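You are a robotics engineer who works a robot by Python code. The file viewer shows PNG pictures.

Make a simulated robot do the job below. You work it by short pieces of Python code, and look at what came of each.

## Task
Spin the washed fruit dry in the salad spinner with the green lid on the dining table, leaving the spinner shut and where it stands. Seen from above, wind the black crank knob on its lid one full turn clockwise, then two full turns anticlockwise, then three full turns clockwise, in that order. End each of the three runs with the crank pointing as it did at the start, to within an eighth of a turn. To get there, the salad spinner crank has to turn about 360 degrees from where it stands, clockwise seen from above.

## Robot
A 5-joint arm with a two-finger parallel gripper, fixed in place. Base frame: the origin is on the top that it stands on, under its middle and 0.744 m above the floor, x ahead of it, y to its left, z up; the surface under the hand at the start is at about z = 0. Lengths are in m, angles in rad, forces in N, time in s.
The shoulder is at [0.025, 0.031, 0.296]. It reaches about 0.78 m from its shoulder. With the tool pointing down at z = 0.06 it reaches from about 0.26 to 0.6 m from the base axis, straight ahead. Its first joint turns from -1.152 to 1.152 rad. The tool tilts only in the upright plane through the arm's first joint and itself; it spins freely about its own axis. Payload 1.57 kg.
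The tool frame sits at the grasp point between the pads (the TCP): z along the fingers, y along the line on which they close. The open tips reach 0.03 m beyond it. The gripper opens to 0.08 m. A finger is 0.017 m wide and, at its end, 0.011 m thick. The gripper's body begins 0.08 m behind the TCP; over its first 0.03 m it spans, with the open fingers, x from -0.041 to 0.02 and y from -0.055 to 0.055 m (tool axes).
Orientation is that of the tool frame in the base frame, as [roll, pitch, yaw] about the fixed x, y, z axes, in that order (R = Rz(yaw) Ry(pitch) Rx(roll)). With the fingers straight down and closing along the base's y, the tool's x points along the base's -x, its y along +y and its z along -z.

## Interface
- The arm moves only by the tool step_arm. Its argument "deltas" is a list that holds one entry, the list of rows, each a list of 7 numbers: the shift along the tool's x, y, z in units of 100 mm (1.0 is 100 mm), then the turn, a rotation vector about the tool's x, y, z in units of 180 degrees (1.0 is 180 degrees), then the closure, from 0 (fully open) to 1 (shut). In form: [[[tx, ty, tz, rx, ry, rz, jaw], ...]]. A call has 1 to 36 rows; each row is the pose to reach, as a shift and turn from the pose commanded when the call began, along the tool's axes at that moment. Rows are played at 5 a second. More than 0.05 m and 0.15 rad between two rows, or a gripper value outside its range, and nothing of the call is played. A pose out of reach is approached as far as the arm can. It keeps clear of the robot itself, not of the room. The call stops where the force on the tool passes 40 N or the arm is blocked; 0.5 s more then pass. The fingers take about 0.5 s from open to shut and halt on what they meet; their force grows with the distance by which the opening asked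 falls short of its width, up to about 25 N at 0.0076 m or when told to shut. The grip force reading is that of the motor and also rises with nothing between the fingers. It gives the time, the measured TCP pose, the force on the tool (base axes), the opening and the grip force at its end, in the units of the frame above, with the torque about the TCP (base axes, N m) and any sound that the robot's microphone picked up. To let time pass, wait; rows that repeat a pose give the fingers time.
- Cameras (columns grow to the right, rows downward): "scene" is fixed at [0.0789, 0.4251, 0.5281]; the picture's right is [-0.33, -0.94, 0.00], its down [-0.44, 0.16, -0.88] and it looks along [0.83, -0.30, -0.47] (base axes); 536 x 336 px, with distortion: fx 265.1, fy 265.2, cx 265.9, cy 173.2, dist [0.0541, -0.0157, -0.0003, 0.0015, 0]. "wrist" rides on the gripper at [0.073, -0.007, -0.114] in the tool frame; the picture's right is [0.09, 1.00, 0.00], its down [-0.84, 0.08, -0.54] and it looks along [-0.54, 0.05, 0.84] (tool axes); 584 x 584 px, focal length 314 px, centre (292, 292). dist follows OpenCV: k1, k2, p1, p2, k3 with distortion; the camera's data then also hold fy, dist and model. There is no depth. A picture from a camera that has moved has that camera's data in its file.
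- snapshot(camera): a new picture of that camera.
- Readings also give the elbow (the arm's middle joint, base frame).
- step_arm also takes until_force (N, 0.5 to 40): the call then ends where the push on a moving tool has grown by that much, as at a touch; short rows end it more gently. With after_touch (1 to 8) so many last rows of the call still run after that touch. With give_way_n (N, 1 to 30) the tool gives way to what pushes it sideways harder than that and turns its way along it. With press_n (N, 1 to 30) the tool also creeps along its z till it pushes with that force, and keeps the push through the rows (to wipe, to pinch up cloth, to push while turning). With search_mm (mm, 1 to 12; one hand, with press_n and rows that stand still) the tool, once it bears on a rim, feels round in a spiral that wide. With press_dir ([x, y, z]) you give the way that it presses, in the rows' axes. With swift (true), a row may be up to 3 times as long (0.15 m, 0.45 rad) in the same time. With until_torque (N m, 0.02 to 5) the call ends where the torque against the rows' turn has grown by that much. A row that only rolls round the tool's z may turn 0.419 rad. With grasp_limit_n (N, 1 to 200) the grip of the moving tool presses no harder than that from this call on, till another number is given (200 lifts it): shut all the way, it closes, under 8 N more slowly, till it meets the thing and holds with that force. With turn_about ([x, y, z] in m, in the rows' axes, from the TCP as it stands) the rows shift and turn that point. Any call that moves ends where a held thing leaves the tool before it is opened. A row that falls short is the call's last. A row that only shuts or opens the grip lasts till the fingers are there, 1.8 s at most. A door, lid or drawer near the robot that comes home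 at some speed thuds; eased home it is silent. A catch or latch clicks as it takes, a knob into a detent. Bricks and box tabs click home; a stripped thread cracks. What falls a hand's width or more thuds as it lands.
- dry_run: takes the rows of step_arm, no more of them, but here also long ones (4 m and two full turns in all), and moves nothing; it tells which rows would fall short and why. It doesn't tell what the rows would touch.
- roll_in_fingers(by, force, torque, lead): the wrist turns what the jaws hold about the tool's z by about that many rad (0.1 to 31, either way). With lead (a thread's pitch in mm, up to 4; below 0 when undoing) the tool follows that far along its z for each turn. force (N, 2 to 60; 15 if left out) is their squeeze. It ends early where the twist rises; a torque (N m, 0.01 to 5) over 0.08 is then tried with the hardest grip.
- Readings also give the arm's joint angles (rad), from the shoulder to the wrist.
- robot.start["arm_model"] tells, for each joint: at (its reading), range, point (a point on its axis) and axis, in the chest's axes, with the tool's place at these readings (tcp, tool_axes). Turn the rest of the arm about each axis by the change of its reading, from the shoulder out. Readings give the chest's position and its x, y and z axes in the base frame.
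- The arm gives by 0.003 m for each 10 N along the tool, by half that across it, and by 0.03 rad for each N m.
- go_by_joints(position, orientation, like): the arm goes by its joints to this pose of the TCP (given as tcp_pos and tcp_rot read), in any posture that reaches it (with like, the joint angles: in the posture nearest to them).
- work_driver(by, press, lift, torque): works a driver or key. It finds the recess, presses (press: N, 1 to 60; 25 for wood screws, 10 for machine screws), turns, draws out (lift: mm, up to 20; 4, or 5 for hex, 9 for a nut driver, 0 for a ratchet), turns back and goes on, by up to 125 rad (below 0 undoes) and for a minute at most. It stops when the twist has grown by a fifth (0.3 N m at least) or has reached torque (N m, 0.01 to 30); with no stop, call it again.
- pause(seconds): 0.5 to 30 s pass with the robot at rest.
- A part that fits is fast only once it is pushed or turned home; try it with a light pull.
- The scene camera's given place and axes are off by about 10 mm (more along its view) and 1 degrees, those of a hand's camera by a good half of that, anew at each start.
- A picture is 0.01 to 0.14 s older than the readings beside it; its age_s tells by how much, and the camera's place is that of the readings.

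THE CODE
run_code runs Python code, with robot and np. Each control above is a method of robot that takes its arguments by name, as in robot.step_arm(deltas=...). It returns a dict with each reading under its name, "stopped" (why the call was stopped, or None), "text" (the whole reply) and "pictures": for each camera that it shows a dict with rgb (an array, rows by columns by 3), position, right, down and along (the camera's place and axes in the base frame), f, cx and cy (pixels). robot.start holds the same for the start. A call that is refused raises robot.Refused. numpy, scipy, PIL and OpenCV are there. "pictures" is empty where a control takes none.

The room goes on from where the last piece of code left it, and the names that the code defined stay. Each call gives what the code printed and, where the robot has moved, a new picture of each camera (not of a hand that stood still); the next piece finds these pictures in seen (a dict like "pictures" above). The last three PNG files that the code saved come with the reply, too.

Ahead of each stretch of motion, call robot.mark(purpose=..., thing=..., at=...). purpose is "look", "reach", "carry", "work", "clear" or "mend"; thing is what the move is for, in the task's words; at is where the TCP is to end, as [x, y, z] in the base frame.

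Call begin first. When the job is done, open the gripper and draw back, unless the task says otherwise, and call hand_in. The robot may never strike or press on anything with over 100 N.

Request:
begin()

```text
The code runs in /workdir/runs/start0.
time_s: 0.0
tcp_pos: [0.2368, 0.2983, 0.3665]
tcp_rot: [3.14, -0.001, -3.14]
force: [-0.2, 0.3, 0.4]
torque: [0.01, 0.05, -0.04]
grip_width: 0.0802
finger_force: 0.1
joint angles: [-0.899, 0.061, 0.0, 1.492, 0.0, 1.588, 0.901]
elbow: [0.0463, 0.0612, 0.5543]
chest position: [0.0008, -0.0001, 0.2966]
chest axes: [[1.0, -0.0004, 0.0], [0.0004, 1.0, 0.0], [0.0, 0.0, 1.0]]
at 0 s; pictures: scene, wrist
```

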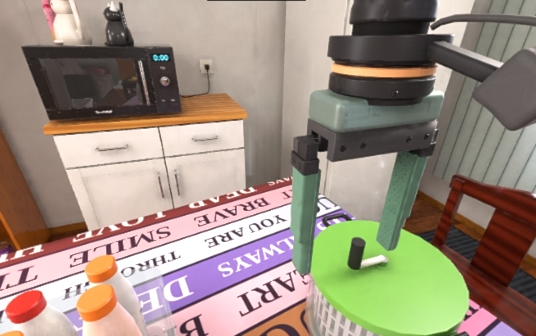

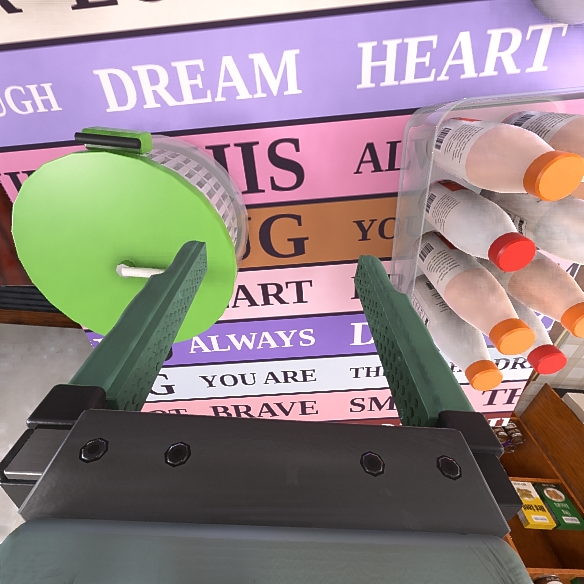

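```python
import pprint
from PIL import Image
s=robot.start
for k,v in s.items():
    if k!='pictures': print(k, v)
for c,p in s['pictures'].items():
    print(c,{k:v for k,v in p.items() if k!='rgb'})
im=Image.fromarray(s['pictures']['scene']['rgb']); im.crop((270,180,536,336)).resize((1330,780),Image.LANCZOS).save('a.png')
im=Image.fromarray(s['pictures']['wrist']['rgb']); im.crop((0,100,292,392)).resize((1168,1168),Image.LANCZOS).save('b.png')
```

```text
stopped None
text time_s: 0.0
tcp_pos: [0.2368, 0.2983, 0.3665]
tcp_rot: [3.14, -0.001, -3.14]
force: [-0.2, 0.3, 0.4]
torque: [0.01, 0.05, -0.04]
grip_width: 0.0802
finger_force: 0.1
joint angles: [-0.899, 0.061, 0.0, 1.492, 0.0, 1.588, 0.901]
elbow: [0.0463, 0.0612, 0.5543]
chest position: [0.0008, -0.0001, 0.2966]
chest axes: [[1.0, -0.0004, 0.0], [0.0004, 1.0, 0.0], [0.0, 0.0, 1.0]]
time_s 0.0
tcp_pos [0.2368, 0.2983, 0.3665]
tcp_rot [3.14, -0.001, -3.14]
force [-0.2, 0.3, 0.4]
torque [0.01, 0.05, -0.04]
grip_width 0.0802
finger_force 0.1
joint angles [-0.899, 0.061, 0.0, 1.492, 0.0, 1.588, 0.901]
elbow [0.0463, 0.0612, 0.5543]
chest position [0.0008, -0.0001, 0.2966]
chest axes [[1.0, -0.0004, 0.0], [0.0004, 1.0, 0.0], [0.0, 0.0, 1.0]]
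arm_model {'at': [-0.89954, 0.06056, 0.0, 1.49208, 0.0, 1.58895, 0.89989], 'range': [[-1.11701, 1.11701], [-1.46608, 2.05949], [0.0, 0.0], [0.03491, 2.56563], [0.0, 0.0], [-1.8675, 2.16421], [-3.00197, 3.00197]], 'point': [[0.0, 0.0, -0.106], [0.0249, 0.0313, 0.0], [0.0278, 0.035, 0.0772], [0.0494, 0.0622, 0.2557], [0.1093, 0.1376, 0.2813], [0.2372, 0.2986, 0.285], [0.2372, 0.2986, 0.225]], 'axis': [[0.0, 0.0, -1.0], [-0.783, 0.622, 0.0], [0.0, 0.0, 0.0], [-0.783, 0.622, 0.0], [0.0, 0.0, 0.0], [-0.783, 0.622, 0.0], [-0.0001, -0.0001, -1.0]], 'slides': [False, False, False, False, False, False, False], 'tcp': [0.2372, 0.2986, 0.07], 'tool_axes': [[-1.0, 0.0003, 0.0001], [0.0003, 1.0, -0.0001], [-0.0001, -0.0001, -1.0]]}
scene {'position': array([0.0789, 0.4251, 0.5281]), 'right': array([-0.3335, -0.9428,  0.    ]), 'down': array([-0.4394,  0.1554, -0.8848]), 'along': array([ 0.8341, -0.2951, -0.466 ]), 'f': 265.1, 'cx': 265.9, 'cy': 173.2, 'fy': 265.2, 'dist': array([ 0.0541, -0.0157, -0.0003,  0.0015,  0.    ]), 'model': 'radial', 'age_s': 0.024}
wrist {'position': array([0.1631, 0.293 , 0.4803]), 'right': array([-9.140e-02,  9.958e-01,  7.000e-04]), 'down': array([0.8369, 0.0764, 0.542 ]), 'along': array([ 0.5397,  0.0502, -0.8403]), 'f': 313.7, 'cx': 292.0, 'cy': 292.0, 'age_s': 0.025}
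at 0 s; pictures: a.png, b.png
```

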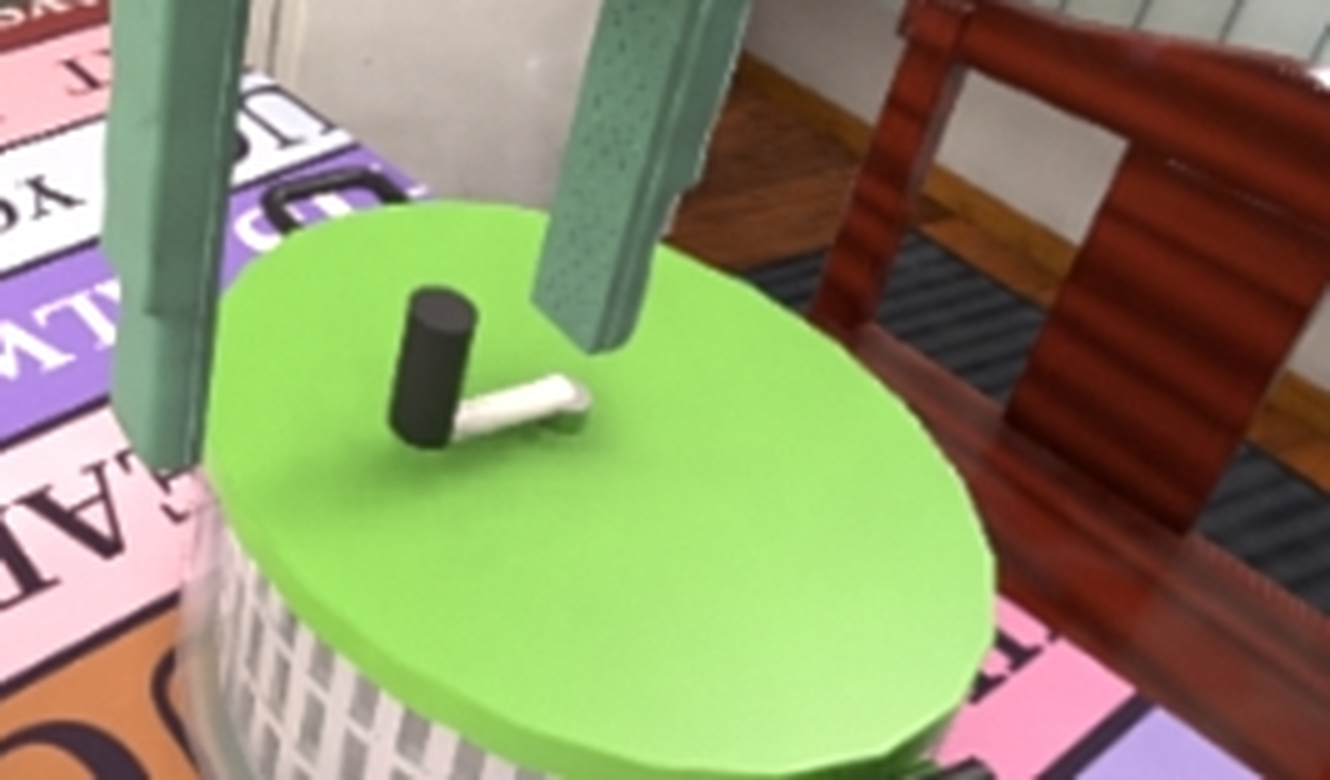

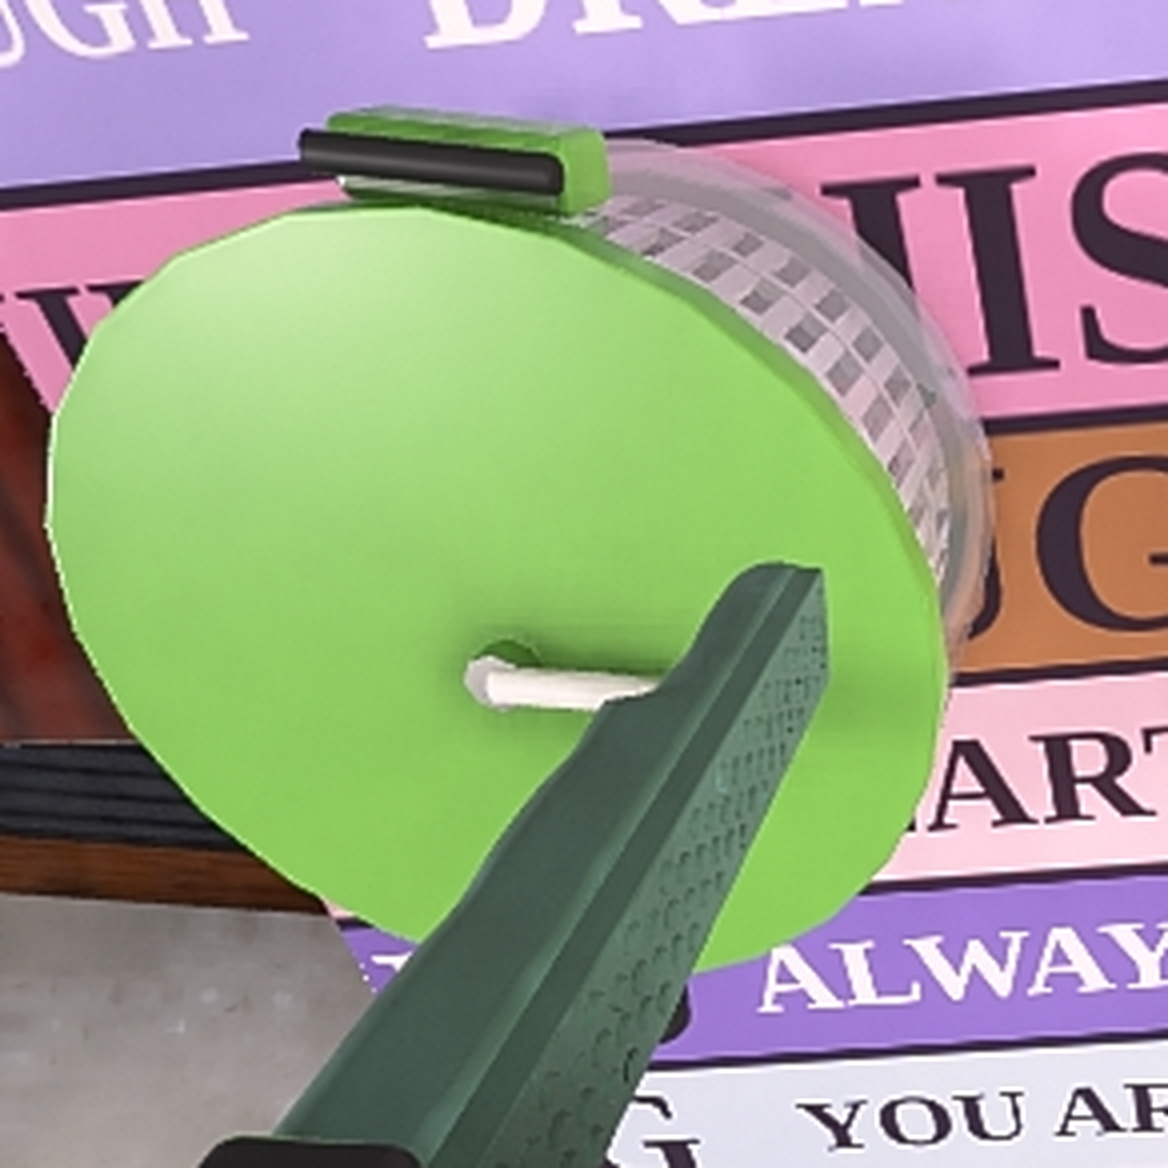

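```python
import cv2
from scipy.spatial.transform import Rotation as Rot
from scipy.optimize import least_squares
def ray(p,u,v):
    if 'dist' in p and p['dist'] is not None:
        K=np.array([[p['f'],0,p['cx']],[0,p.get('fy',p['f']),p['cy']],[0,0,1]])
        x,y=cv2.undistortPoints(np.array([[[u,v]]],float),K,np.array(p['dist'],float))[0,0]
    else:
        x=(u-p['cx'])/p['f'];y=(v-p['cy'])/p['f']
    d=x*np.array(p['right'])+y*np.array(p['down'])+np.array(p['along'])
    return np.array(p['position']),d/np.linalg.norm(d)
def proj(p,X):
    X=np.atleast_2d(X)-np.array(p['position'])
    c=np.stack([X@p['right'],X@p['down'],X@p['along']],1)
    K=np.array([[p['f'],0,p['cx']],[0,p.get('fy',p['f']),p['cy']],[0,0,1]])
    d=np.array(p['dist'],float) if 'dist' in p else np.zeros(5)
    return cv2.projectPoints(c,np.zeros(3),np.zeros(3),K,d)[0][:,0]
def tri(rs):
    A=np.zeros((3,3));b=np.zeros(3)
    for o,d in rs:
        M=np.eye(3)-np.outer(d,d);A+=M;b+=M@o
    X=np.linalg.solve(A,b)
    return X,[np.linalg.norm(np.cross(X-o,d)) for o,d in rs]
def atz(p,u,v,z):
    o,d=ray(p,u,v);return o+d*(z-o[2])/d[2]
S0=s['pictures']['scene'];W0=s['pictures']['wrist']
H,e=tri([ray(S0,270+572/5-.5,180+396/5-.5),ray(W0,490/4-.5,100+682/4-.5)]);print(H,e)
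for z in [H[2]]:
    print('knob base',atz(S0,270+422/5-.5,180+425/5-.5,z))
    for dz in [.03,.035,.04,.045,.05]: print(atz(S0,270+443/5-.5,180+310/5-.5,z+dz))
wr=[(48,520),(55,420),(105,320),(180,255),(290,212),(420,208),(550,240),(690,305),(810,405),(900,530),(942,660),(925,790),(860,910),(720,970),(330,900),(200,805),(80,635)]
sr=[(225,300),(290,237),(400,205),(480,200),(680,250),(780,310),(900,395),(965,480),(995,570),(990,650),(950,710),(880,755),(770,773),(640,760),(480,705),(340,615),(250,520),(210,430)]
def fitc(P):
    P=np.array(P)[:,:2]
    r=least_squares(lambda q:np.linalg.norm(P-q[:2],axis=1)-q[2],[*P.mean(0),.1]);return r.x.round(4),np.std(r.fun).round(4)
for z in np.arange(.12,.26,.02):
    print(round(z,3),fitc([atz(W0,u/4-.5,100+v/4-.5,z) for u,v in wr]),fitc([atz(S0,270+u/5-.5,180+v/5-.5,z) for u,v in sr]))
```

```text
[0.3303758  0.13072047 0.19377594] [np.float64(0.0053405708669384605), np.float64(0.005340570866938557)]
knob base [0.32966561 0.1848739  0.19377594]
[0.34614706 0.16997896 0.22377594]
[0.34175623 0.17417056 0.22877594]
[0.3373654  0.17836216 0.23377594]
[0.33297457 0.18255376 0.23877594]
[0.32858374 0.18674537 0.24377594]
0.12 (array([0.3738, 0.1005, 0.1374]), np.float64(0.0009)) (array([0.3703, 0.0783, 0.1391]), np.float64(0.0014))
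0.14 (array([0.3621, 0.1112, 0.1297]), np.float64(0.0009)) (array([0.356 , 0.0952, 0.1322]), np.float64(0.0013))
0.16 (array([0.3504, 0.1219, 0.1221]), np.float64(0.0008)) (array([0.3417, 0.1122, 0.1254]), np.float64(0.0012))
0.18 (array([0.3387, 0.1326, 0.1145]), np.float64(0.0008)) (array([0.3275, 0.1292, 0.1186]), np.float64(0.0012))
0.2 (array([0.327 , 0.1433, 0.1069]), np.float64(0.0007)) (array([0.3132, 0.1462, 0.1118]), np.float64(0.0011))
0.22 (array([0.3153, 0.154 , 0.0992]), np.float64(0.0007)) (array([0.2989, 0.1632, 0.105 ]), np.float64(0.001))
0.24 (array([0.3036, 0.1646, 0.0916]), np.float64(0.0006)) (array([0.2846, 0.1802, 0.0982]), np.float64(0.001))
0.26 (array([0.2919, 0.1753, 0.084 ]), np.float64(0.0006)) (array([0.2703, 0.1972, 0.0914]), np.float64(0.0009))
at 0 s; pictures: none, as the robot has not moved
```

```python
Rc=Rot.from_euler('xyz',s['tcp_rot']).as_matrix()
Rd=np.diag([-1.,1,-1])
cmd=np.array([0.2372,0.2986,0.3666]); cmd=np.array(s['tcp_pos']);
def rows_for(pts,jaws):
    return [[*(Rd.T@(np.array(p)-cmd)/0.1),0,0,0,float(j)] for p,j in zip(pts,jaws)]
def go(pts,jaws,**kw):
    global cmd,last
    if np.isscalar(jaws): jaws=[jaws]*len(pts)
    r=robot.step_arm(deltas=[rows_for(pts,jaws)],**kw)
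    cmd=np.array(pts[-1]) if r['stopped'] is None else np.array(r['tcp_pos'])
    last=r
    print(r['text']);return r
def line(a,b,n):
    t=np.arange(1,n+1)/n; t=t*t*(3-2*t)
    return [np.array(a)+(np.array(b)-np.array(a))*x for x in t]
tgt=np.array([0.332,0.186,0.312])
robot.mark(purpose='reach',thing='black crank knob',at=tgt.tolist())
r=go(line(cmd,tgt,8),0)
```

```text
time_s: 2.0
tcp_pos: [0.3327, 0.1866, 0.3105]
tcp_rot: [3.14, -0.001, -3.14]
force: [-0.3, 0.9, -0.8]
torque: [-0.01, 0.01, -0.01]
grip_width: 0.0802
finger_force: 0.1
joint angles: [-0.51, 0.061, 0.0, 1.672, 0.0, 1.408, 0.51]
elbow: [0.0686, 0.0372, 0.5498]
joints allow a turn about the tool's z of: [2.443, -3.491]
chest position: [0.0008, -0.0001, 0.2966]
chest axes: [[1.0, 0.0, 0.0], [0.0, 1.0, 0.0], [0.0, 0.0, 1.0]]
at 2 s; pictures: scene, wrist
```

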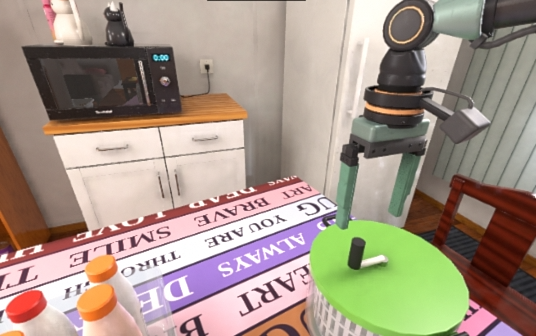

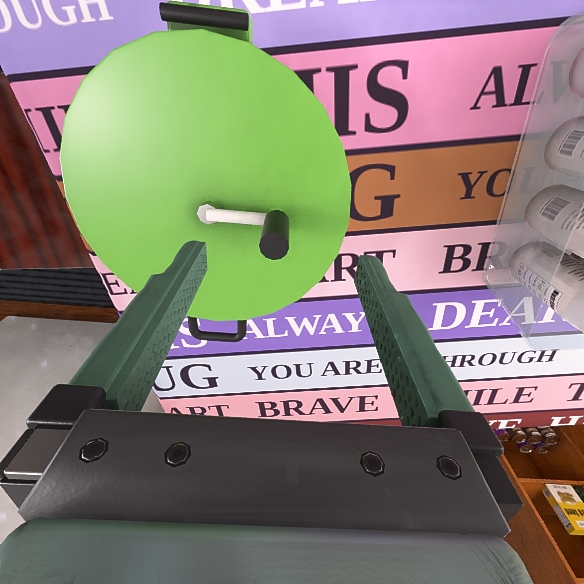

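```python
S1=seen['scene'];W1=seen['wrist']
print({k:v for k,v in W1.items() if k!='rgb'})
Image.fromarray(W1['rgb']).crop((170,170,400,290)).resize((1380,720),Image.BICUBIC).save('a.png')
Image.fromarray(S1['rgb']).crop((320,190,430,290)).resize((1100,1000),Image.BICUBIC).save('b.png')
Image.fromarray(W0['rgb']).crop((100,230,220,300)).resize((1200,700),Image.BICUBIC).save('c.png')
```

```text
{'position': array([0.2606, 0.1792, 0.4253]), 'right': array([-9.200e-02,  9.957e-01, -8.000e-04]), 'down': array([0.8378, 0.0779, 0.5405]), 'along': array([ 0.5382,  0.049 , -0.8414]), 'f': 313.7, 'cx': 292.0, 'cy': 292.0, 'age_s': 0.021}
at 2 s; pictures: a.png, b.png, c.png
```

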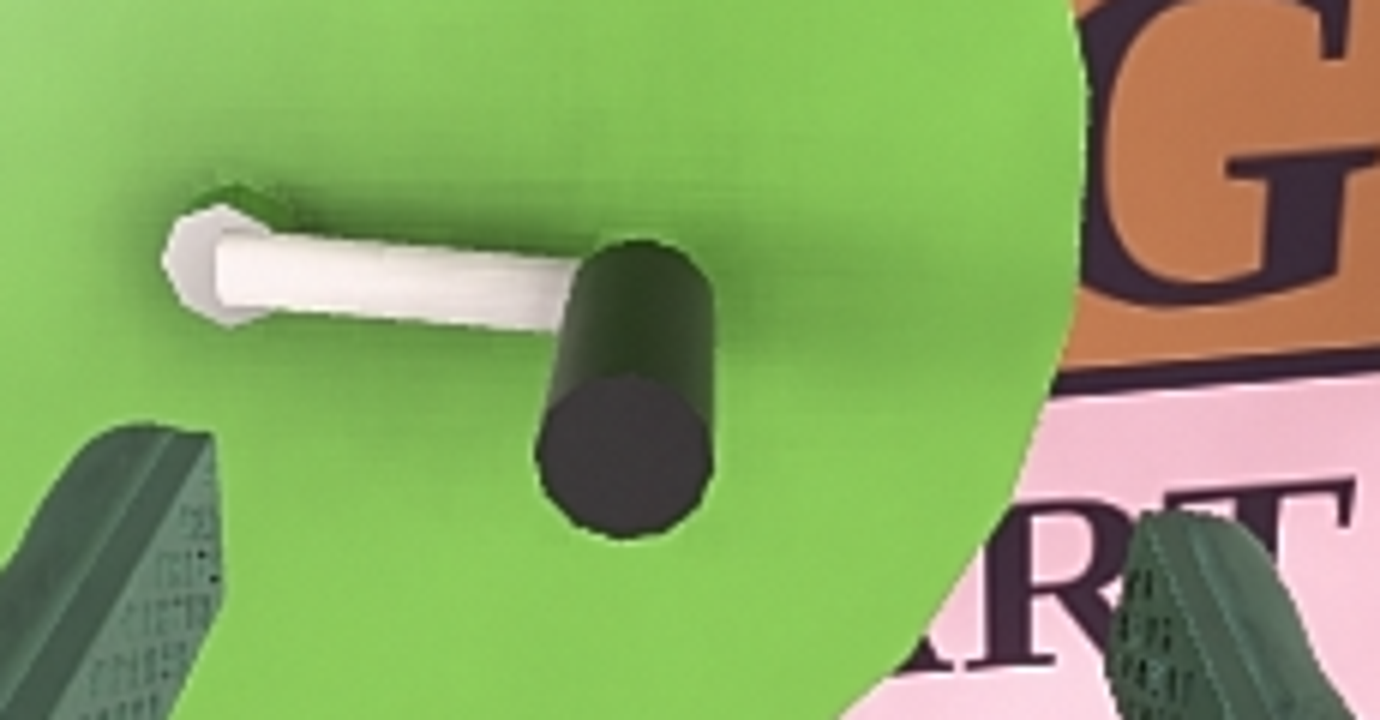

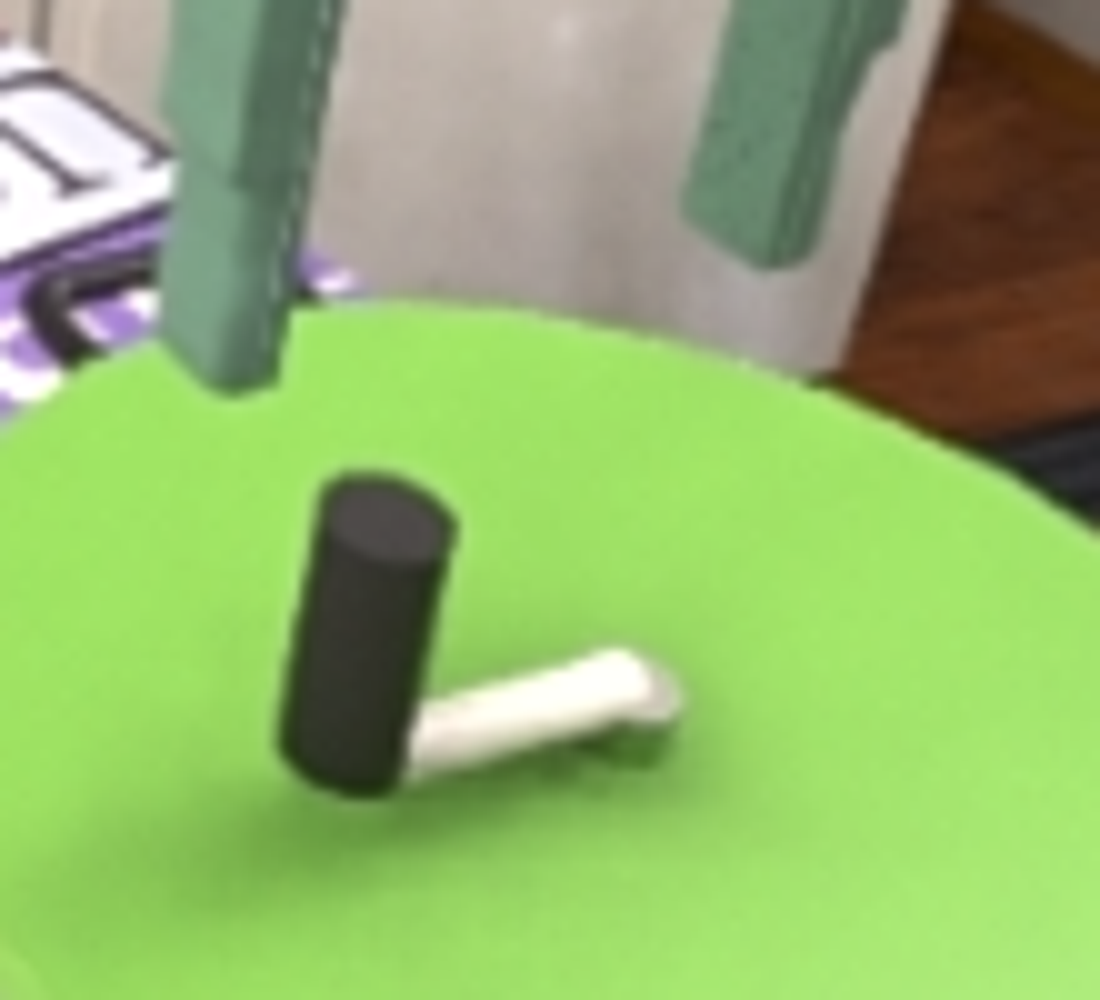

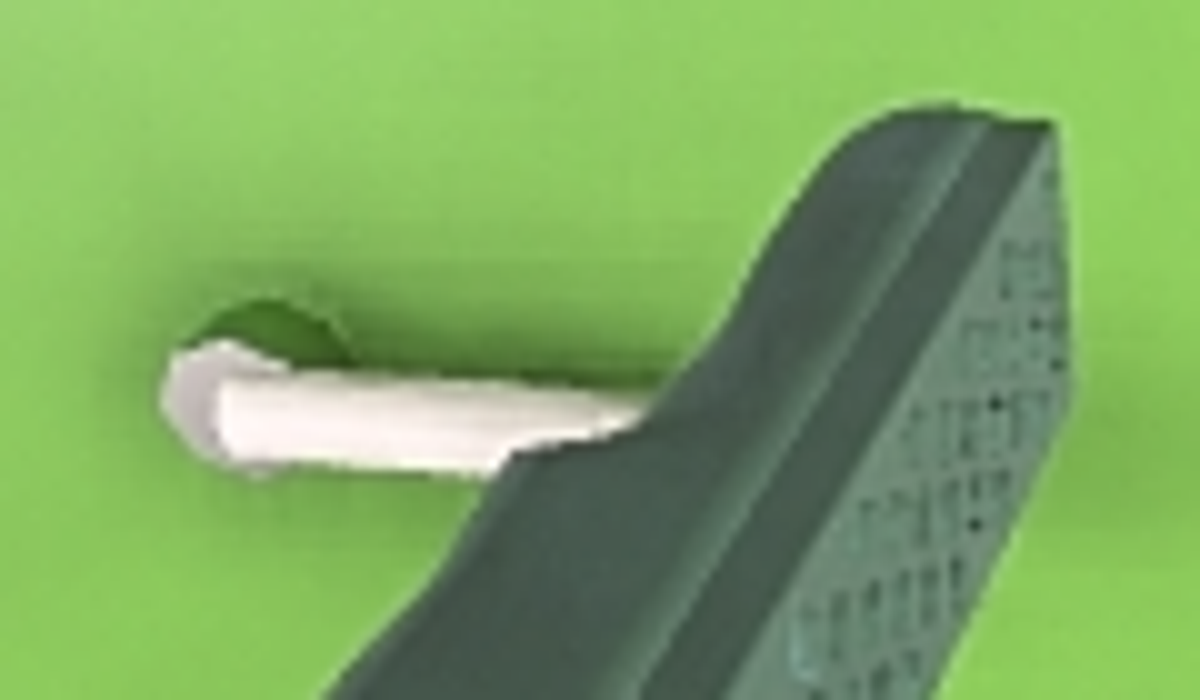

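```python
r1=r
def T(r): return np.array(r['tcp_pos']),Rot.from_euler('xyz',r['tcp_rot']).as_matrix()
def adj(p,q):
    p=dict(p);A=np.stack([p['right'],p['down'],p['along']],1)
    p['position']=np.array(p['position'])+A@q[:3]
    B=A@Rot.from_rotvec(q[3:6]).as_matrix()
    p['right'],p['down'],p['along']=B.T
    return p
sift=cv2.SIFT_create()
def matches(A,B):
    ka,da=sift.detectAndCompute(cv2.cvtColor(A['rgb'],cv2.COLOR_RGB2GRAY),None)
    kb,db=sift.detectAndCompute(cv2.cvtColor(B['rgb'],cv2.COLOR_RGB2GRAY),None)
    out=[]
    for m,n in cv2.BFMatcher().knnMatch(da,db,k=2):
        if m.distance<.8*n.distance:
            a=np.array(ka[m.queryIdx].pt)-.25;b=np.array(kb[m.trainIdx].pt)-.25
            if np.linalg.norm(atz(A,*a,0)-atz(B,*b,0))<.012: out.append((a,b))
    return out
M01=matches(W0,W1);print(len(M01))
def rim(p,c,Rr,z):
    im=p['rgb'].astype(float); g=(im[...,1]-np.maximum(im[...,0],im[...,2]))
    lum=im[...,1]
    from scipy.ndimage import map_coordinates as mc
    return g
w1r=[(61,150),(66,110),(82,80),(115,49),(157,32),(200,30),(250,44),(293,71),(324,110),(344,155),(351,190),(347,225),(335,257),(318,283),(290,304),(260,316),(228,321),(130,287),(100,257),(74,215)]
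tipsW=[((.0085,-.04,.03),(205.5,242.2)),((-.0085,-.04,.03),(207.3,270.3)),((.0085,.04,.03),(360.5,255.3)),((-.0085,.04,.03),(354.2,280))]
def res(x):
    w0=adj(W0,x[:6]);w1=adj(W1,x[:6]);sc=adj(S0,x[6:12])
    H=x[12:15];K=x[15:18];Lz,Lr,tz=x[18:21]
    o=[x[:3]/.005,x[3:6]/.01,x[6:9]/np.array([.008,.008,.015]),x[9:12]/.017,[tz/.003]]
    f=lambda p,X,uv,sg=.5:o.append((proj(p,X)[0]-(np.array(uv)-.5))/sg)
    f(w0,H,(123.8,270.8));f(w1,H,(170+226/6,170+265/6));f(sc,H,(383.3,258.9))
    f(w1,K,(170+625/6,170+456/6));f(sc,K,(358.9,241.8))
    p1,R1=T(r1);p0,R0=T(s)
    for t,uv in tipsW:f(w1,p1+R1@t,uv,2)
    f(sc,p1+R1@(-.0085,-.04,.03),(388.3,211.7),1);f(sc,p1+R1@(.0085,-.04,.03),(396,216.8),1)
    f(sc,p0+R0@(-.0085,-.04,.03),(376.6,239.6),1);f(sc,p0+R0@(.0085,-.04,.03),(388,250.6),1)
    for p,pts in [(w0,[(u/4-.5,100+v/4-.5) for u,v in wr]),(sc,[(270+u/5-.5,180+v/5-.5) for u,v in sr]),(w1,w1r)]:
        o.append([(np.linalg.norm(atz(p,*uv,Lz)[:2]-H[:2])-Lr)/.0015 for uv in pts])
    for a,b in M01: o.append((proj(w1,atz(w0,*a,tz))[0]-b)/2.5)
    return np.concatenate(o)
x0=np.r_[np.zeros(12),.335,.131,.19,.333,.186,.24,.18,.115,0]
sol=least_squares(res,x0,loss='soft_l1',x_scale=.01)
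np.set_printoptions(precision=4,suppress=True,linewidth=150)
x=sol.x;print(x[:6],x[6:12]);print('H',x[12:15],'K',x[15:18],x[18:]);print('r',np.linalg.norm(x[15:17]-x[12:14]))
print(np.sqrt(np.diag(np.linalg.inv(sol.jac.T@sol.jac))))
print(res(x)[:39].round(1))
print(tri([ray(W0,123.3,270.3),ray(W1,207.2,213.7)]))
```

```text
117
[ 0.0061  0.0001 -0.0066  0.0067 -0.      0.0019] [-0.0072  0.0035  0.0024  0.0014 -0.0094  0.0047]
H [0.352  0.1189 0.1616] K [0.3513 0.1802 0.2192] [ 0.1492  0.1272 -0.0095]
r 0.061290747043432514
[0.0007 0.0009 0.0018 0.0036 0.0023 0.0029 0.002  0.0018 0.0027 0.0046 0.0057 0.0075 0.0012 0.0009 0.0022 0.0012 0.0007 0.002  0.0021 0.0007 0.002 ]
[ 1.2  0.  -1.3  0.7 -0.   0.2 -0.9  0.4  0.2  0.1 -0.6  0.3 -3.2  1.4  0.4 -0.1 -0.1 -0.  -0.5  0.1  0.2  0.3  0.3  0.4 -0.6  0.4 -0.1 -0.4 -0.8
 -0.3  0.7 -0.4 -1.   0.2  0.3 -0.5 -0.3  0.3  0.2]
(array([0.3568, 0.1141, 0.16  ]), [np.float64(2.1879666545143287e-05), np.float64(2.1879666545155643e-05)])
at 2 s; pictures: none, as the robot has not moved
```

```python
tgt=np.array([0.348,0.181,0.258])
robot.mark(purpose='reach',thing='black crank knob',at=tgt.tolist())
r2=go(line(cmd,tgt,5),np.linspace(0.06,0.3,5))
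```

```text
time_s: 3.4
tcp_pos: [0.3479, 0.1802, 0.2574]
tcp_rot: [3.141, -0.003, -3.14]
force: [0.7, 0.2, 0.4]
torque: [-0.02, -0.01, 0.0]
grip_width: 0.0561
finger_force: 0.0
joint angles: [-0.48, 0.138, 0.0, 1.766, 0.0, 1.241, 0.48]
elbow: [0.0869, 0.0448, 0.5503]
joints allow a turn about the tool's z of: [2.443, -3.491]
chest position: [0.0008, -0.0001, 0.2966]
chest axes: [[1.0, 0.0, 0.0], [0.0, 1.0, 0.0], [0.0, 0.0, 1.0]]
at 3 s; pictures: scene, wrist
```

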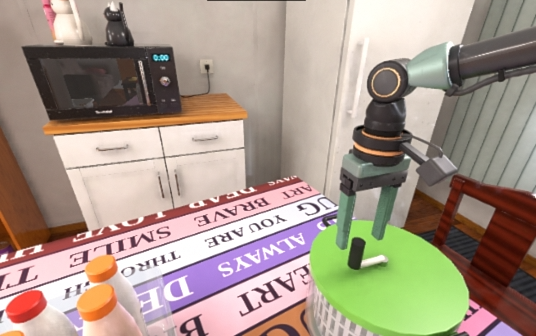

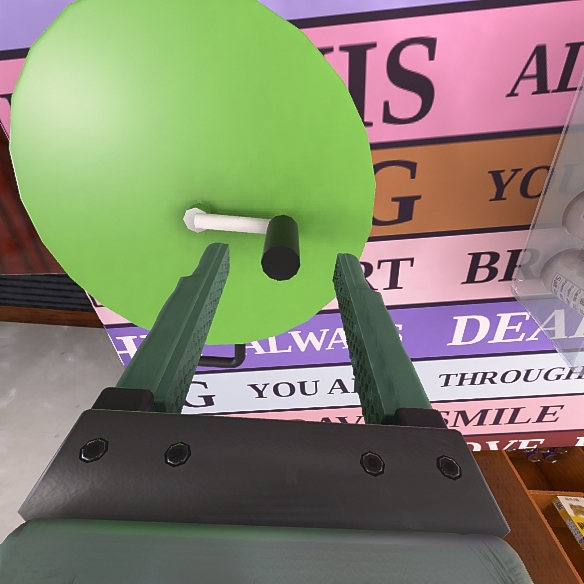

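```python
S2=seen['scene'];W2=seen['wrist']
print({k:v for k,v in W2.items() if k!='rgb'})
Image.fromarray(W2['rgb']).crop((170,190,370,310)).resize((1400,840),Image.BICUBIC).save('a.png')
Image.fromarray(S2['rgb']).crop((320,190,430,290)).resize((1100,1000),Image.BICUBIC).save('b.png')
```

```text
{'position': array([0.2753, 0.1746, 0.3712]), 'right': array([-0.093 ,  0.9957, -0.0004]), 'down': array([0.8388, 0.0786, 0.5389]), 'along': array([ 0.5366,  0.0499, -0.8424]), 'f': 313.7, 'cx': 292.0, 'cy': 292.0, 'age_s': 0.028}
at 3 s; pictures: a.png, b.png
```

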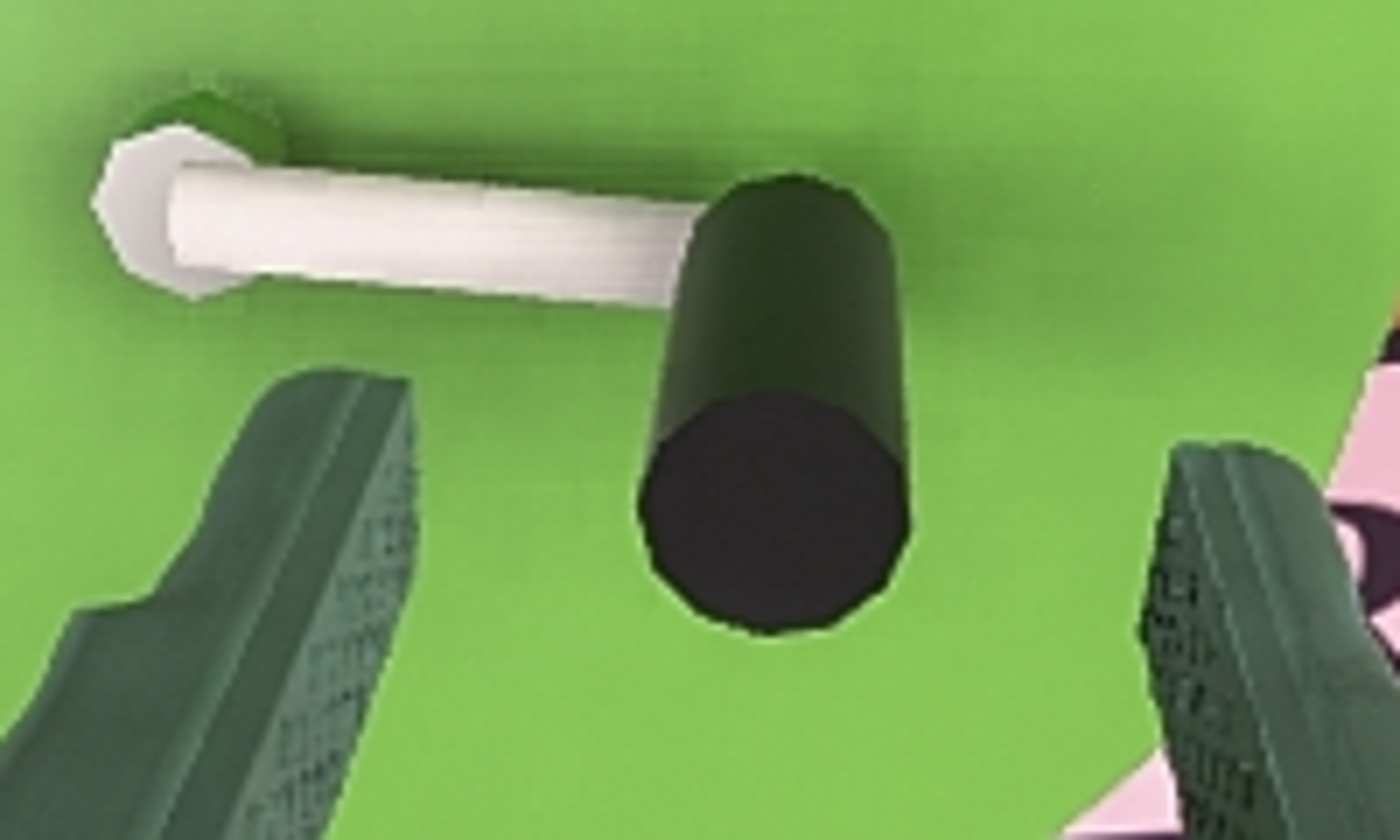

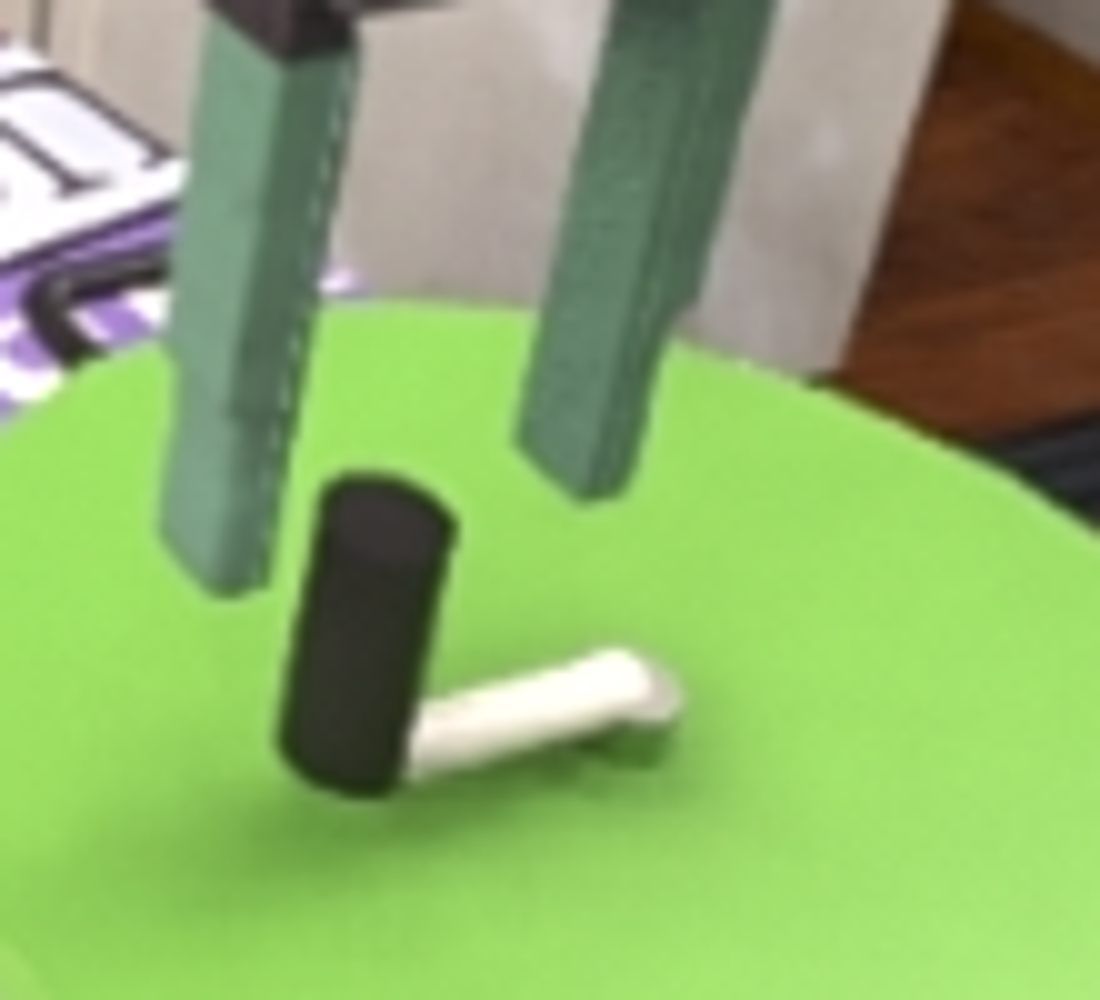

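```python
M12=matches(W1,W2);print(len(M12))
w2r=[(10,150),(12,98),(24,53),(43,25),(292,24),(328,58),(355,102),(370,148),(376,190),(373,228),(300,326),(265,340),(232,345),(110,311),(80,288),(52,254),(22,199)]
tipsW2=[((.0085,-.028,.03),(170+410/7,190+381/7)),((-.0085,-.028,.03),(170+417/7,190+575/7)),((.0085,.028,.03),(170+1173/7,190+446/7)),((-.0085,.028,.03),(170+1138/7,190+632/7))]
def sh(p,d):
    p=dict(p);p['position']=p['position']+d;return p
def res(x):
    dd=x[21:30].reshape(3,3);rr=x[30:39].reshape(3,3)
    w0,w1,w2=[sh(adj(W,x[:6]+np.r_[0,0,0,q]),d) for W,d,q in zip((W0,W1,W2),dd,rr)];sc=adj(S0,x[6:12])
    H=x[12:15];K=x[15:18];Lz,Lr,tz=x[18:21]
    o=[x[:3]/.005,x[3:6]/.01,x[6:9]/np.array([.008,.008,.015]),x[9:12]/.017,[tz/.003],x[21:30]/.0008,x[30:39]/.002]
    f=lambda p,X,uv,sg=.5:o.append((proj(p,X)[0]-(np.array(uv)-.5))/sg)
    f(w0,H,(123.8,270.8));f(w1,H,(170+226/6,170+265/6));f(sc,H,(383.3,258.9));f(w2,H,(170+187/7,190+211/7))
    f(w1,K,(170+625/6,170+456/6));f(sc,K,(358.9,241.8));f(w2,K,(170+776/7,190+516/7))
    p1,R1=T(r1);p0,R0=T(s);p2,R2=T(r2)
    for t,uv in tipsW:f(w1,p1+R1@t,uv,1.5)
    for t,uv in tipsW2:f(w2,p2+R2@t,uv,1.5)
    f(sc,p1+R1@(-.0085,-.04,.03),(388.3,211.7),1);f(sc,p1+R1@(.0085,-.04,.03),(396,216.8),1)
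    f(sc,p0+R0@(-.0085,-.04,.03),(376.6,239.6),1);f(sc,p0+R0@(.0085,-.04,.03),(388,250.6),1)
    f(sc,p2+R2@(-.0085,-.028,.03),(371.3,234.7),1);f(sc,p2+R2@(.0085,-.028,.03),(378.2,240.5),1)
    for p,pts in [(w0,[(u/4-.5,100+v/4-.5) for u,v in wr]),(sc,[(270+u/5-.5,180+v/5-.5) for u,v in sr]),(w1,w1r),(w2,w2r)]:
        o.append([(np.linalg.norm(atz(p,*uv,Lz)[:2]-H[:2])-Lr)/.0015 for uv in pts])
    for a,b in M01: o.append((proj(w1,atz(w0,*a,tz))[0]-b)/2.5)
    for a,b in M12: o.append((proj(w2,atz(w1,*a,tz))[0]-b)/2.5)
    return np.concatenate(o)
sol=least_squares(res,np.r_[x[:21],np.zeros(18)],loss='soft_l1',x_scale=.01)
x=sol.x;print(x[:6],x[6:12]);print('H',x[12:15],'K',x[15:18],x[18:]);print('r',np.linalg.norm(x[15:17]-x[12:14]))
print(np.sqrt(np.diag(np.linalg.inv(sol.jac.T@sol.jac))))
print(res(x)[:73].round(1))
H=x[12:15].copy();K=x[15:18].copy()
w2=sh(adj(W2,x[:6]+np.r_[0,0,0,x[36:39]]),x[27:30])
print('knob dia',np.linalg.norm(atz(w2,170+638/7,190+505/7,K[2])-atz(w2,170+912/7,190+525/7,K[2])))
pts=[np.array([H[0]+.06*np.cos(a),H[1]+.06*np.sin(a),.215]) for a in np.pi/2-np.linspace(0,2*np.pi,25)]
print(robot.dry_run(deltas=[rows_for(pts,[.3]*25)])['text'])
```

```text
157
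[ 0.0048  0.0001 -0.0054  0.0056 -0.0003 -0.0002] [-0.0056  0.0067  0.0079  0.0082 -0.0066  0.0026]
H [0.3513 0.1197 0.1658] K [0.3508 0.1798 0.2216] [ 0.1538  0.1253 -0.0033  0.0006 -0.0003 -0.0004 -0.0005  0.001   0.0007 -0.0001 -0.0003 -0.     -0.     -0.0006 -0.0009 -0.0002  0.0002  0.0001
  0.0004  0.0004  0.0007]
r 0.06008490937054955
[0.0011 0.001  0.0014 0.0038 0.0042 0.0055 0.002  0.002  0.0031 0.0044 0.0052 0.0073 0.0011 0.0008 0.0021 0.001  0.0004 0.0018 0.002  0.001  0.0029
 0.001  0.0008 0.0008 0.0007 0.0008 0.0007 0.0007 0.0007 0.0007 0.0015 0.0017 0.0016 0.0014 0.0014 0.0014 0.0014 0.0015 0.0015]
[ 1.   0.  -1.1  0.6 -0.  -0.  -0.7  0.8  0.5  0.5 -0.4  0.2 -1.1  0.8 -0.3 -0.5 -0.7  1.3  0.8 -0.1 -0.4 -0.1 -0.  -0.3 -0.5 -0.1  0.1  0.1  0.2
  0.2  0.4  1.2  0.3  0.1  0.  -0.1 -0.5  0.1  0.1 -0.4  0.4  0.3  0.2  0.4 -0.2  0.8 -1.3  0.8 -0.6  0.  -1.3  0.   0.8 -0.1 -0.  -0.4  0.9 -0.3
 -0.1 -0.5  0.9 -0.8 -0.5  0.   0.8 -0.8 -0.1  0.3  0.6  0.4 -1.4  0.7 -0.6]
knob dia 0.021556780504761595
every row is in reach
at 3 s; pictures: scene, wrist
```

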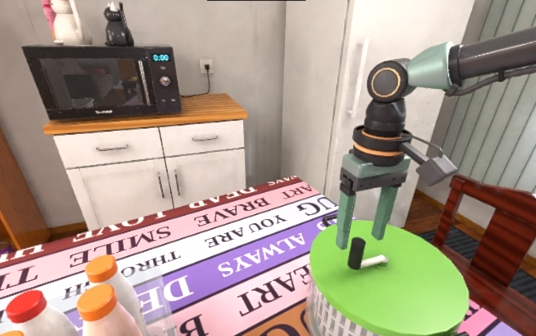

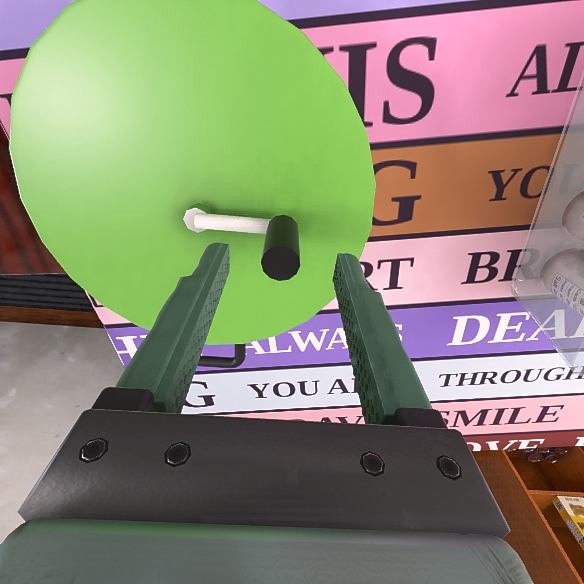

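```python
G=np.array([0.3508,0.1798,0.215])
robot.mark(purpose='reach',thing='black crank knob',at=G.tolist())
r3=go(line(cmd,G,5)+[G,G],[.33,.38,.43,.48,.53,1,1],grasp_limit_n=10)
W3=r3['pictures']['wrist'];S3=r3['pictures']['scene']
Image.fromarray(W3['rgb']).crop((140,180,400,380)).resize((1300,1000),Image.BICUBIC).save('a.png')
Image.fromarray(S3['rgb']).crop((320,190,430,290)).resize((1100,1000),Image.BICUBIC).save('b.png')
```

```text
time_s: 6.5
tcp_pos: [0.3502, 0.1793, 0.215]
tcp_rot: [-3.141, 0.0, 3.137]
force: [-1.2, -4.4, 1.6]
mean force: [-0.55, -3.9, 0.63]
torque: [0.02, -0.06, -0.05]
grip_width: 0.0213
finger_force: 10.0
joint angles: [-0.475, 0.194, 0.0, 1.845, 0.0, 1.101, 0.478]
elbow: [0.099, 0.0512, 0.5437]
joints allow a turn about the tool's z of: [2.443, -3.491]
chest position: [0.0008, -0.0001, 0.2966]
chest axes: [[1.0, 0.0, 0.0], [0.0, 1.0, 0.0], [0.0, 0.0, 1.0]]
Traceback (most recent call last):
  File "code9", line 5, in <module>
    W3=r3['pictures']['wrist'];S3=r3['pictures']['scene']
       ~~~~~~~~~~~~~~^^^^^^^^^
KeyError: 'wrist'
at 7 s; pictures: scene, wrist
```

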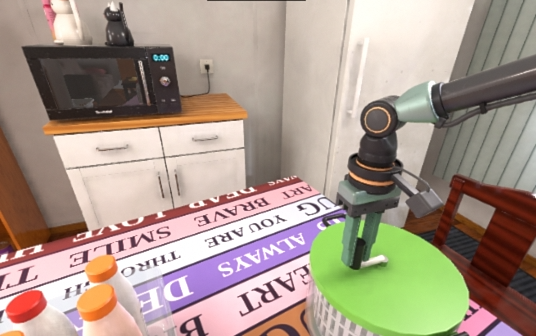

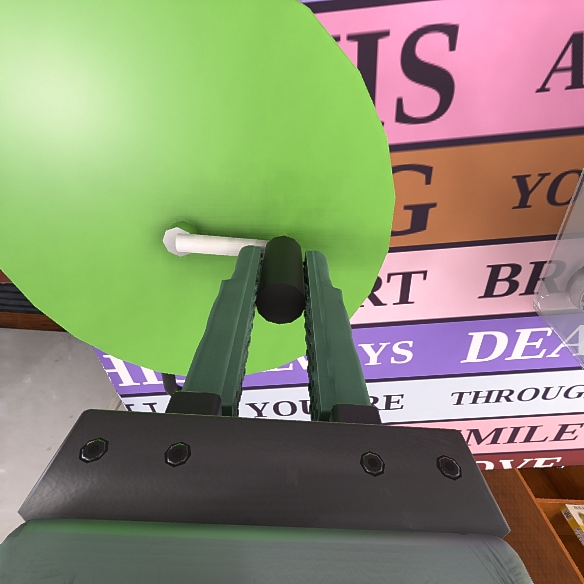

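```python
W3=seen['wrist'];S3=seen['scene']
xw=x[:6].copy();xs=x[6:12].copy()
Image.fromarray(W3['rgb']).crop((140,180,400,380)).resize((1300,1000),Image.BICUBIC).save('a.png')
Image.fromarray(S3['rgb']).crop((320,190,430,290)).resize((1100,1000),Image.BICUBIC).save('b.png')
print((proj(adj(W3,xw),[H,K])+.5-[140,180])*5)
p3,R3=T(r3)
print((proj(adj(W3,xw),[p3+R3@[0,0,-.0066]])+.5-[140,180])*5)
```

```text
[[202.1249 316.0488]
 [706.1527 628.4544]]
[[701.4286 622.6402]]
at 7 s; pictures: a.png, b.png
```

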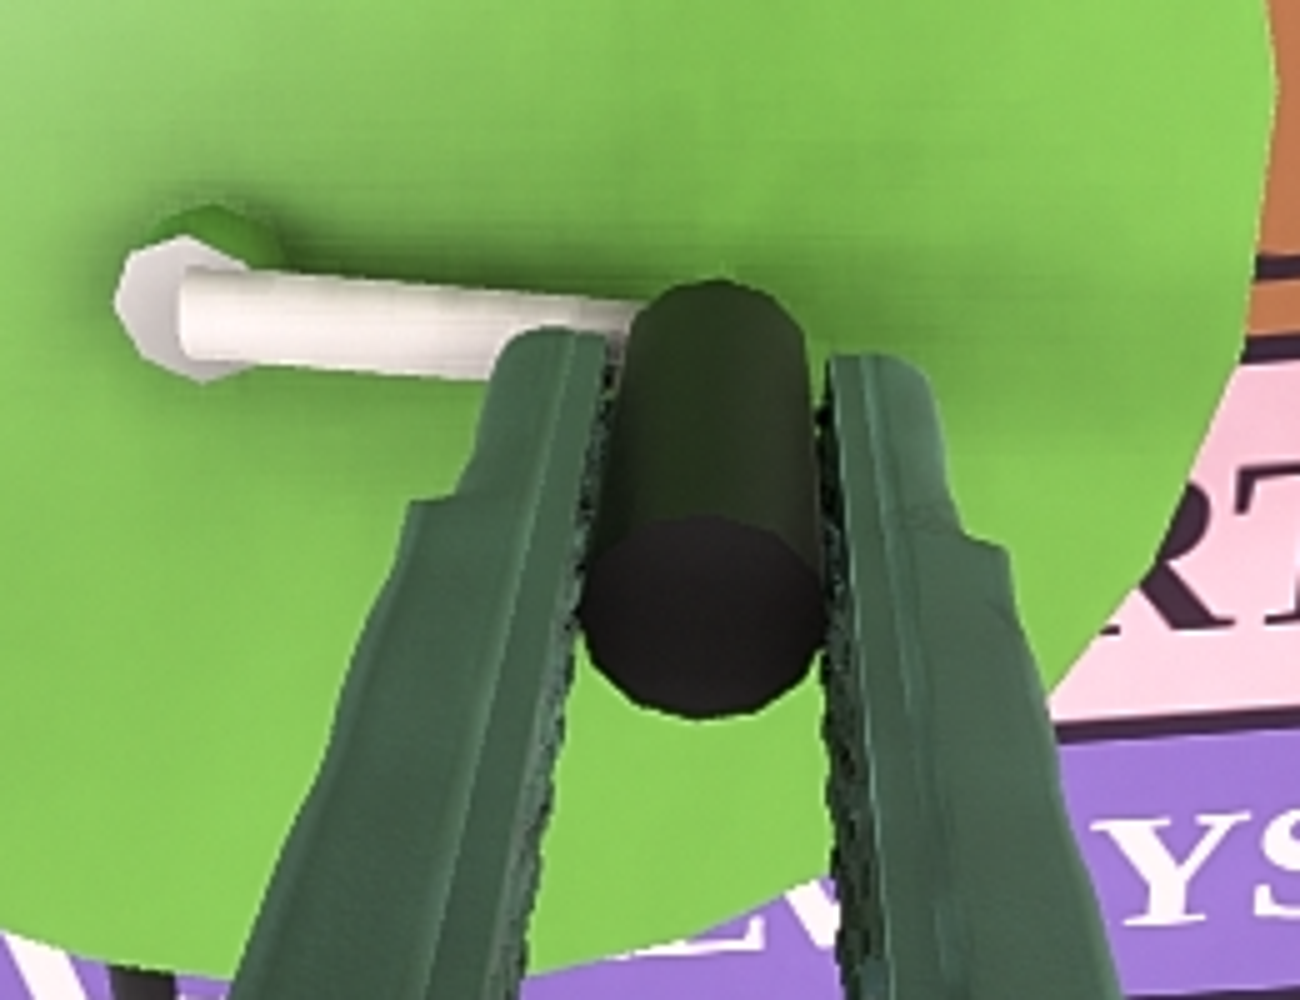

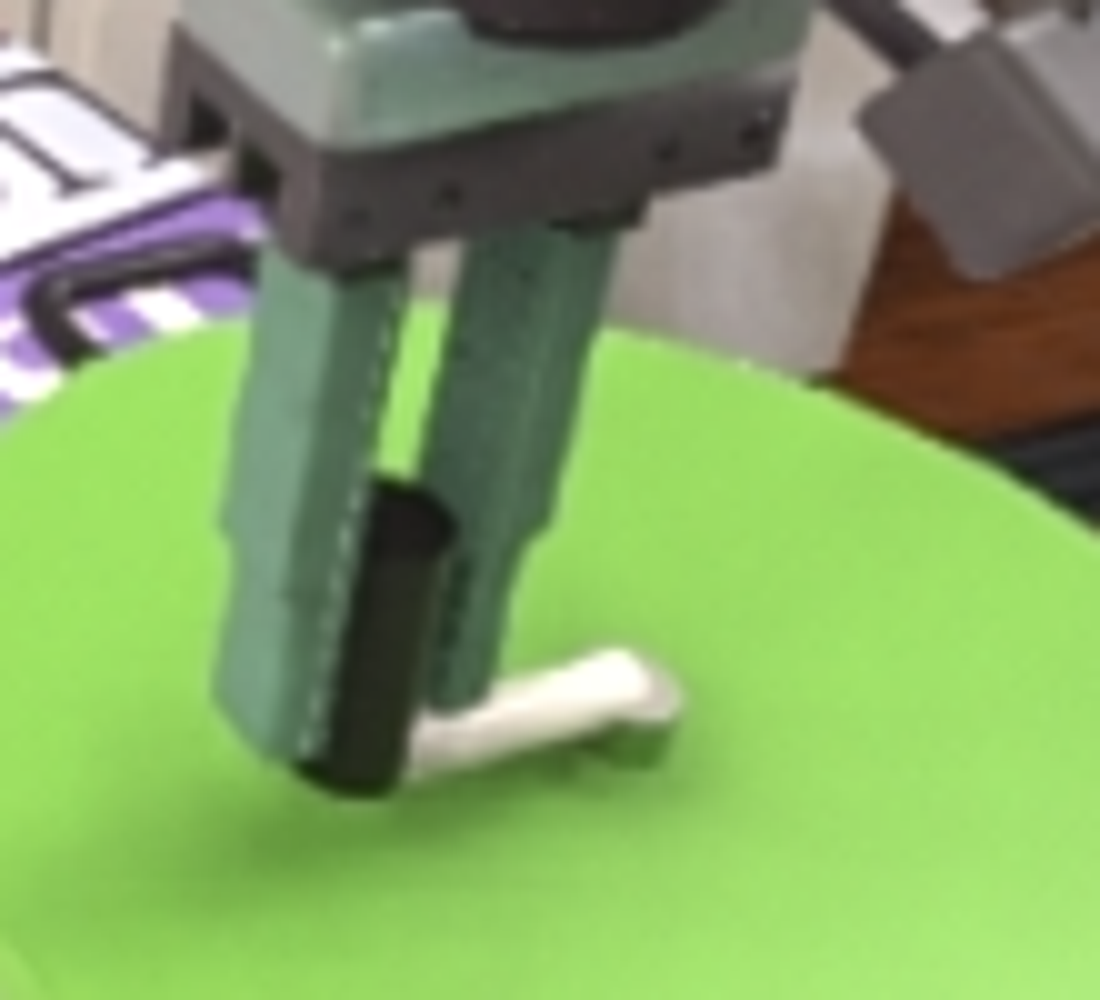

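```python
C=np.array([0.3510,0.1192]);RAD=0.060;Z=0.215
a0=np.arctan2(G[1]-C[1],G[0]-C[0])
def P(deg):
    a=a0+np.radians(deg);return np.array([C[0]+RAD*np.cos(a),C[1]+RAD*np.sin(a),Z])
angs=[-4,-12,-22,-33,-44,-55,-66,-77,-85,-90]
robot.mark(purpose='work',thing='black crank knob',at=P(-360).tolist())
r4=go([P(a) for a in angs],1)
print(cmd)
```

```text
time_s: 8.9
tcp_pos: [0.4113, 0.1202, 0.2135]
tcp_rot: [3.139, 0.005, 3.138]
force: [3.5, 3.7, -0.4]
torque: [0.06, -0.06, -0.05]
grip_width: 0.0219
finger_force: 9.6
joint angles: [-0.284, 0.319, 0.0, 1.679, 0.0, 1.14, 0.288]
elbow: [0.1403, 0.042, 0.5329]
joints allow a turn about the tool's z of: [2.618, -3.142]
chest position: [0.0008, -0.0001, 0.2966]
chest axes: [[1.0, 0.0, 0.0], [0.0, 1.0, 0.0], [0.0, 0.0, 1.0]]
[0.411  0.1194 0.215 ]
at 9 s; pictures: scene, wrist
```

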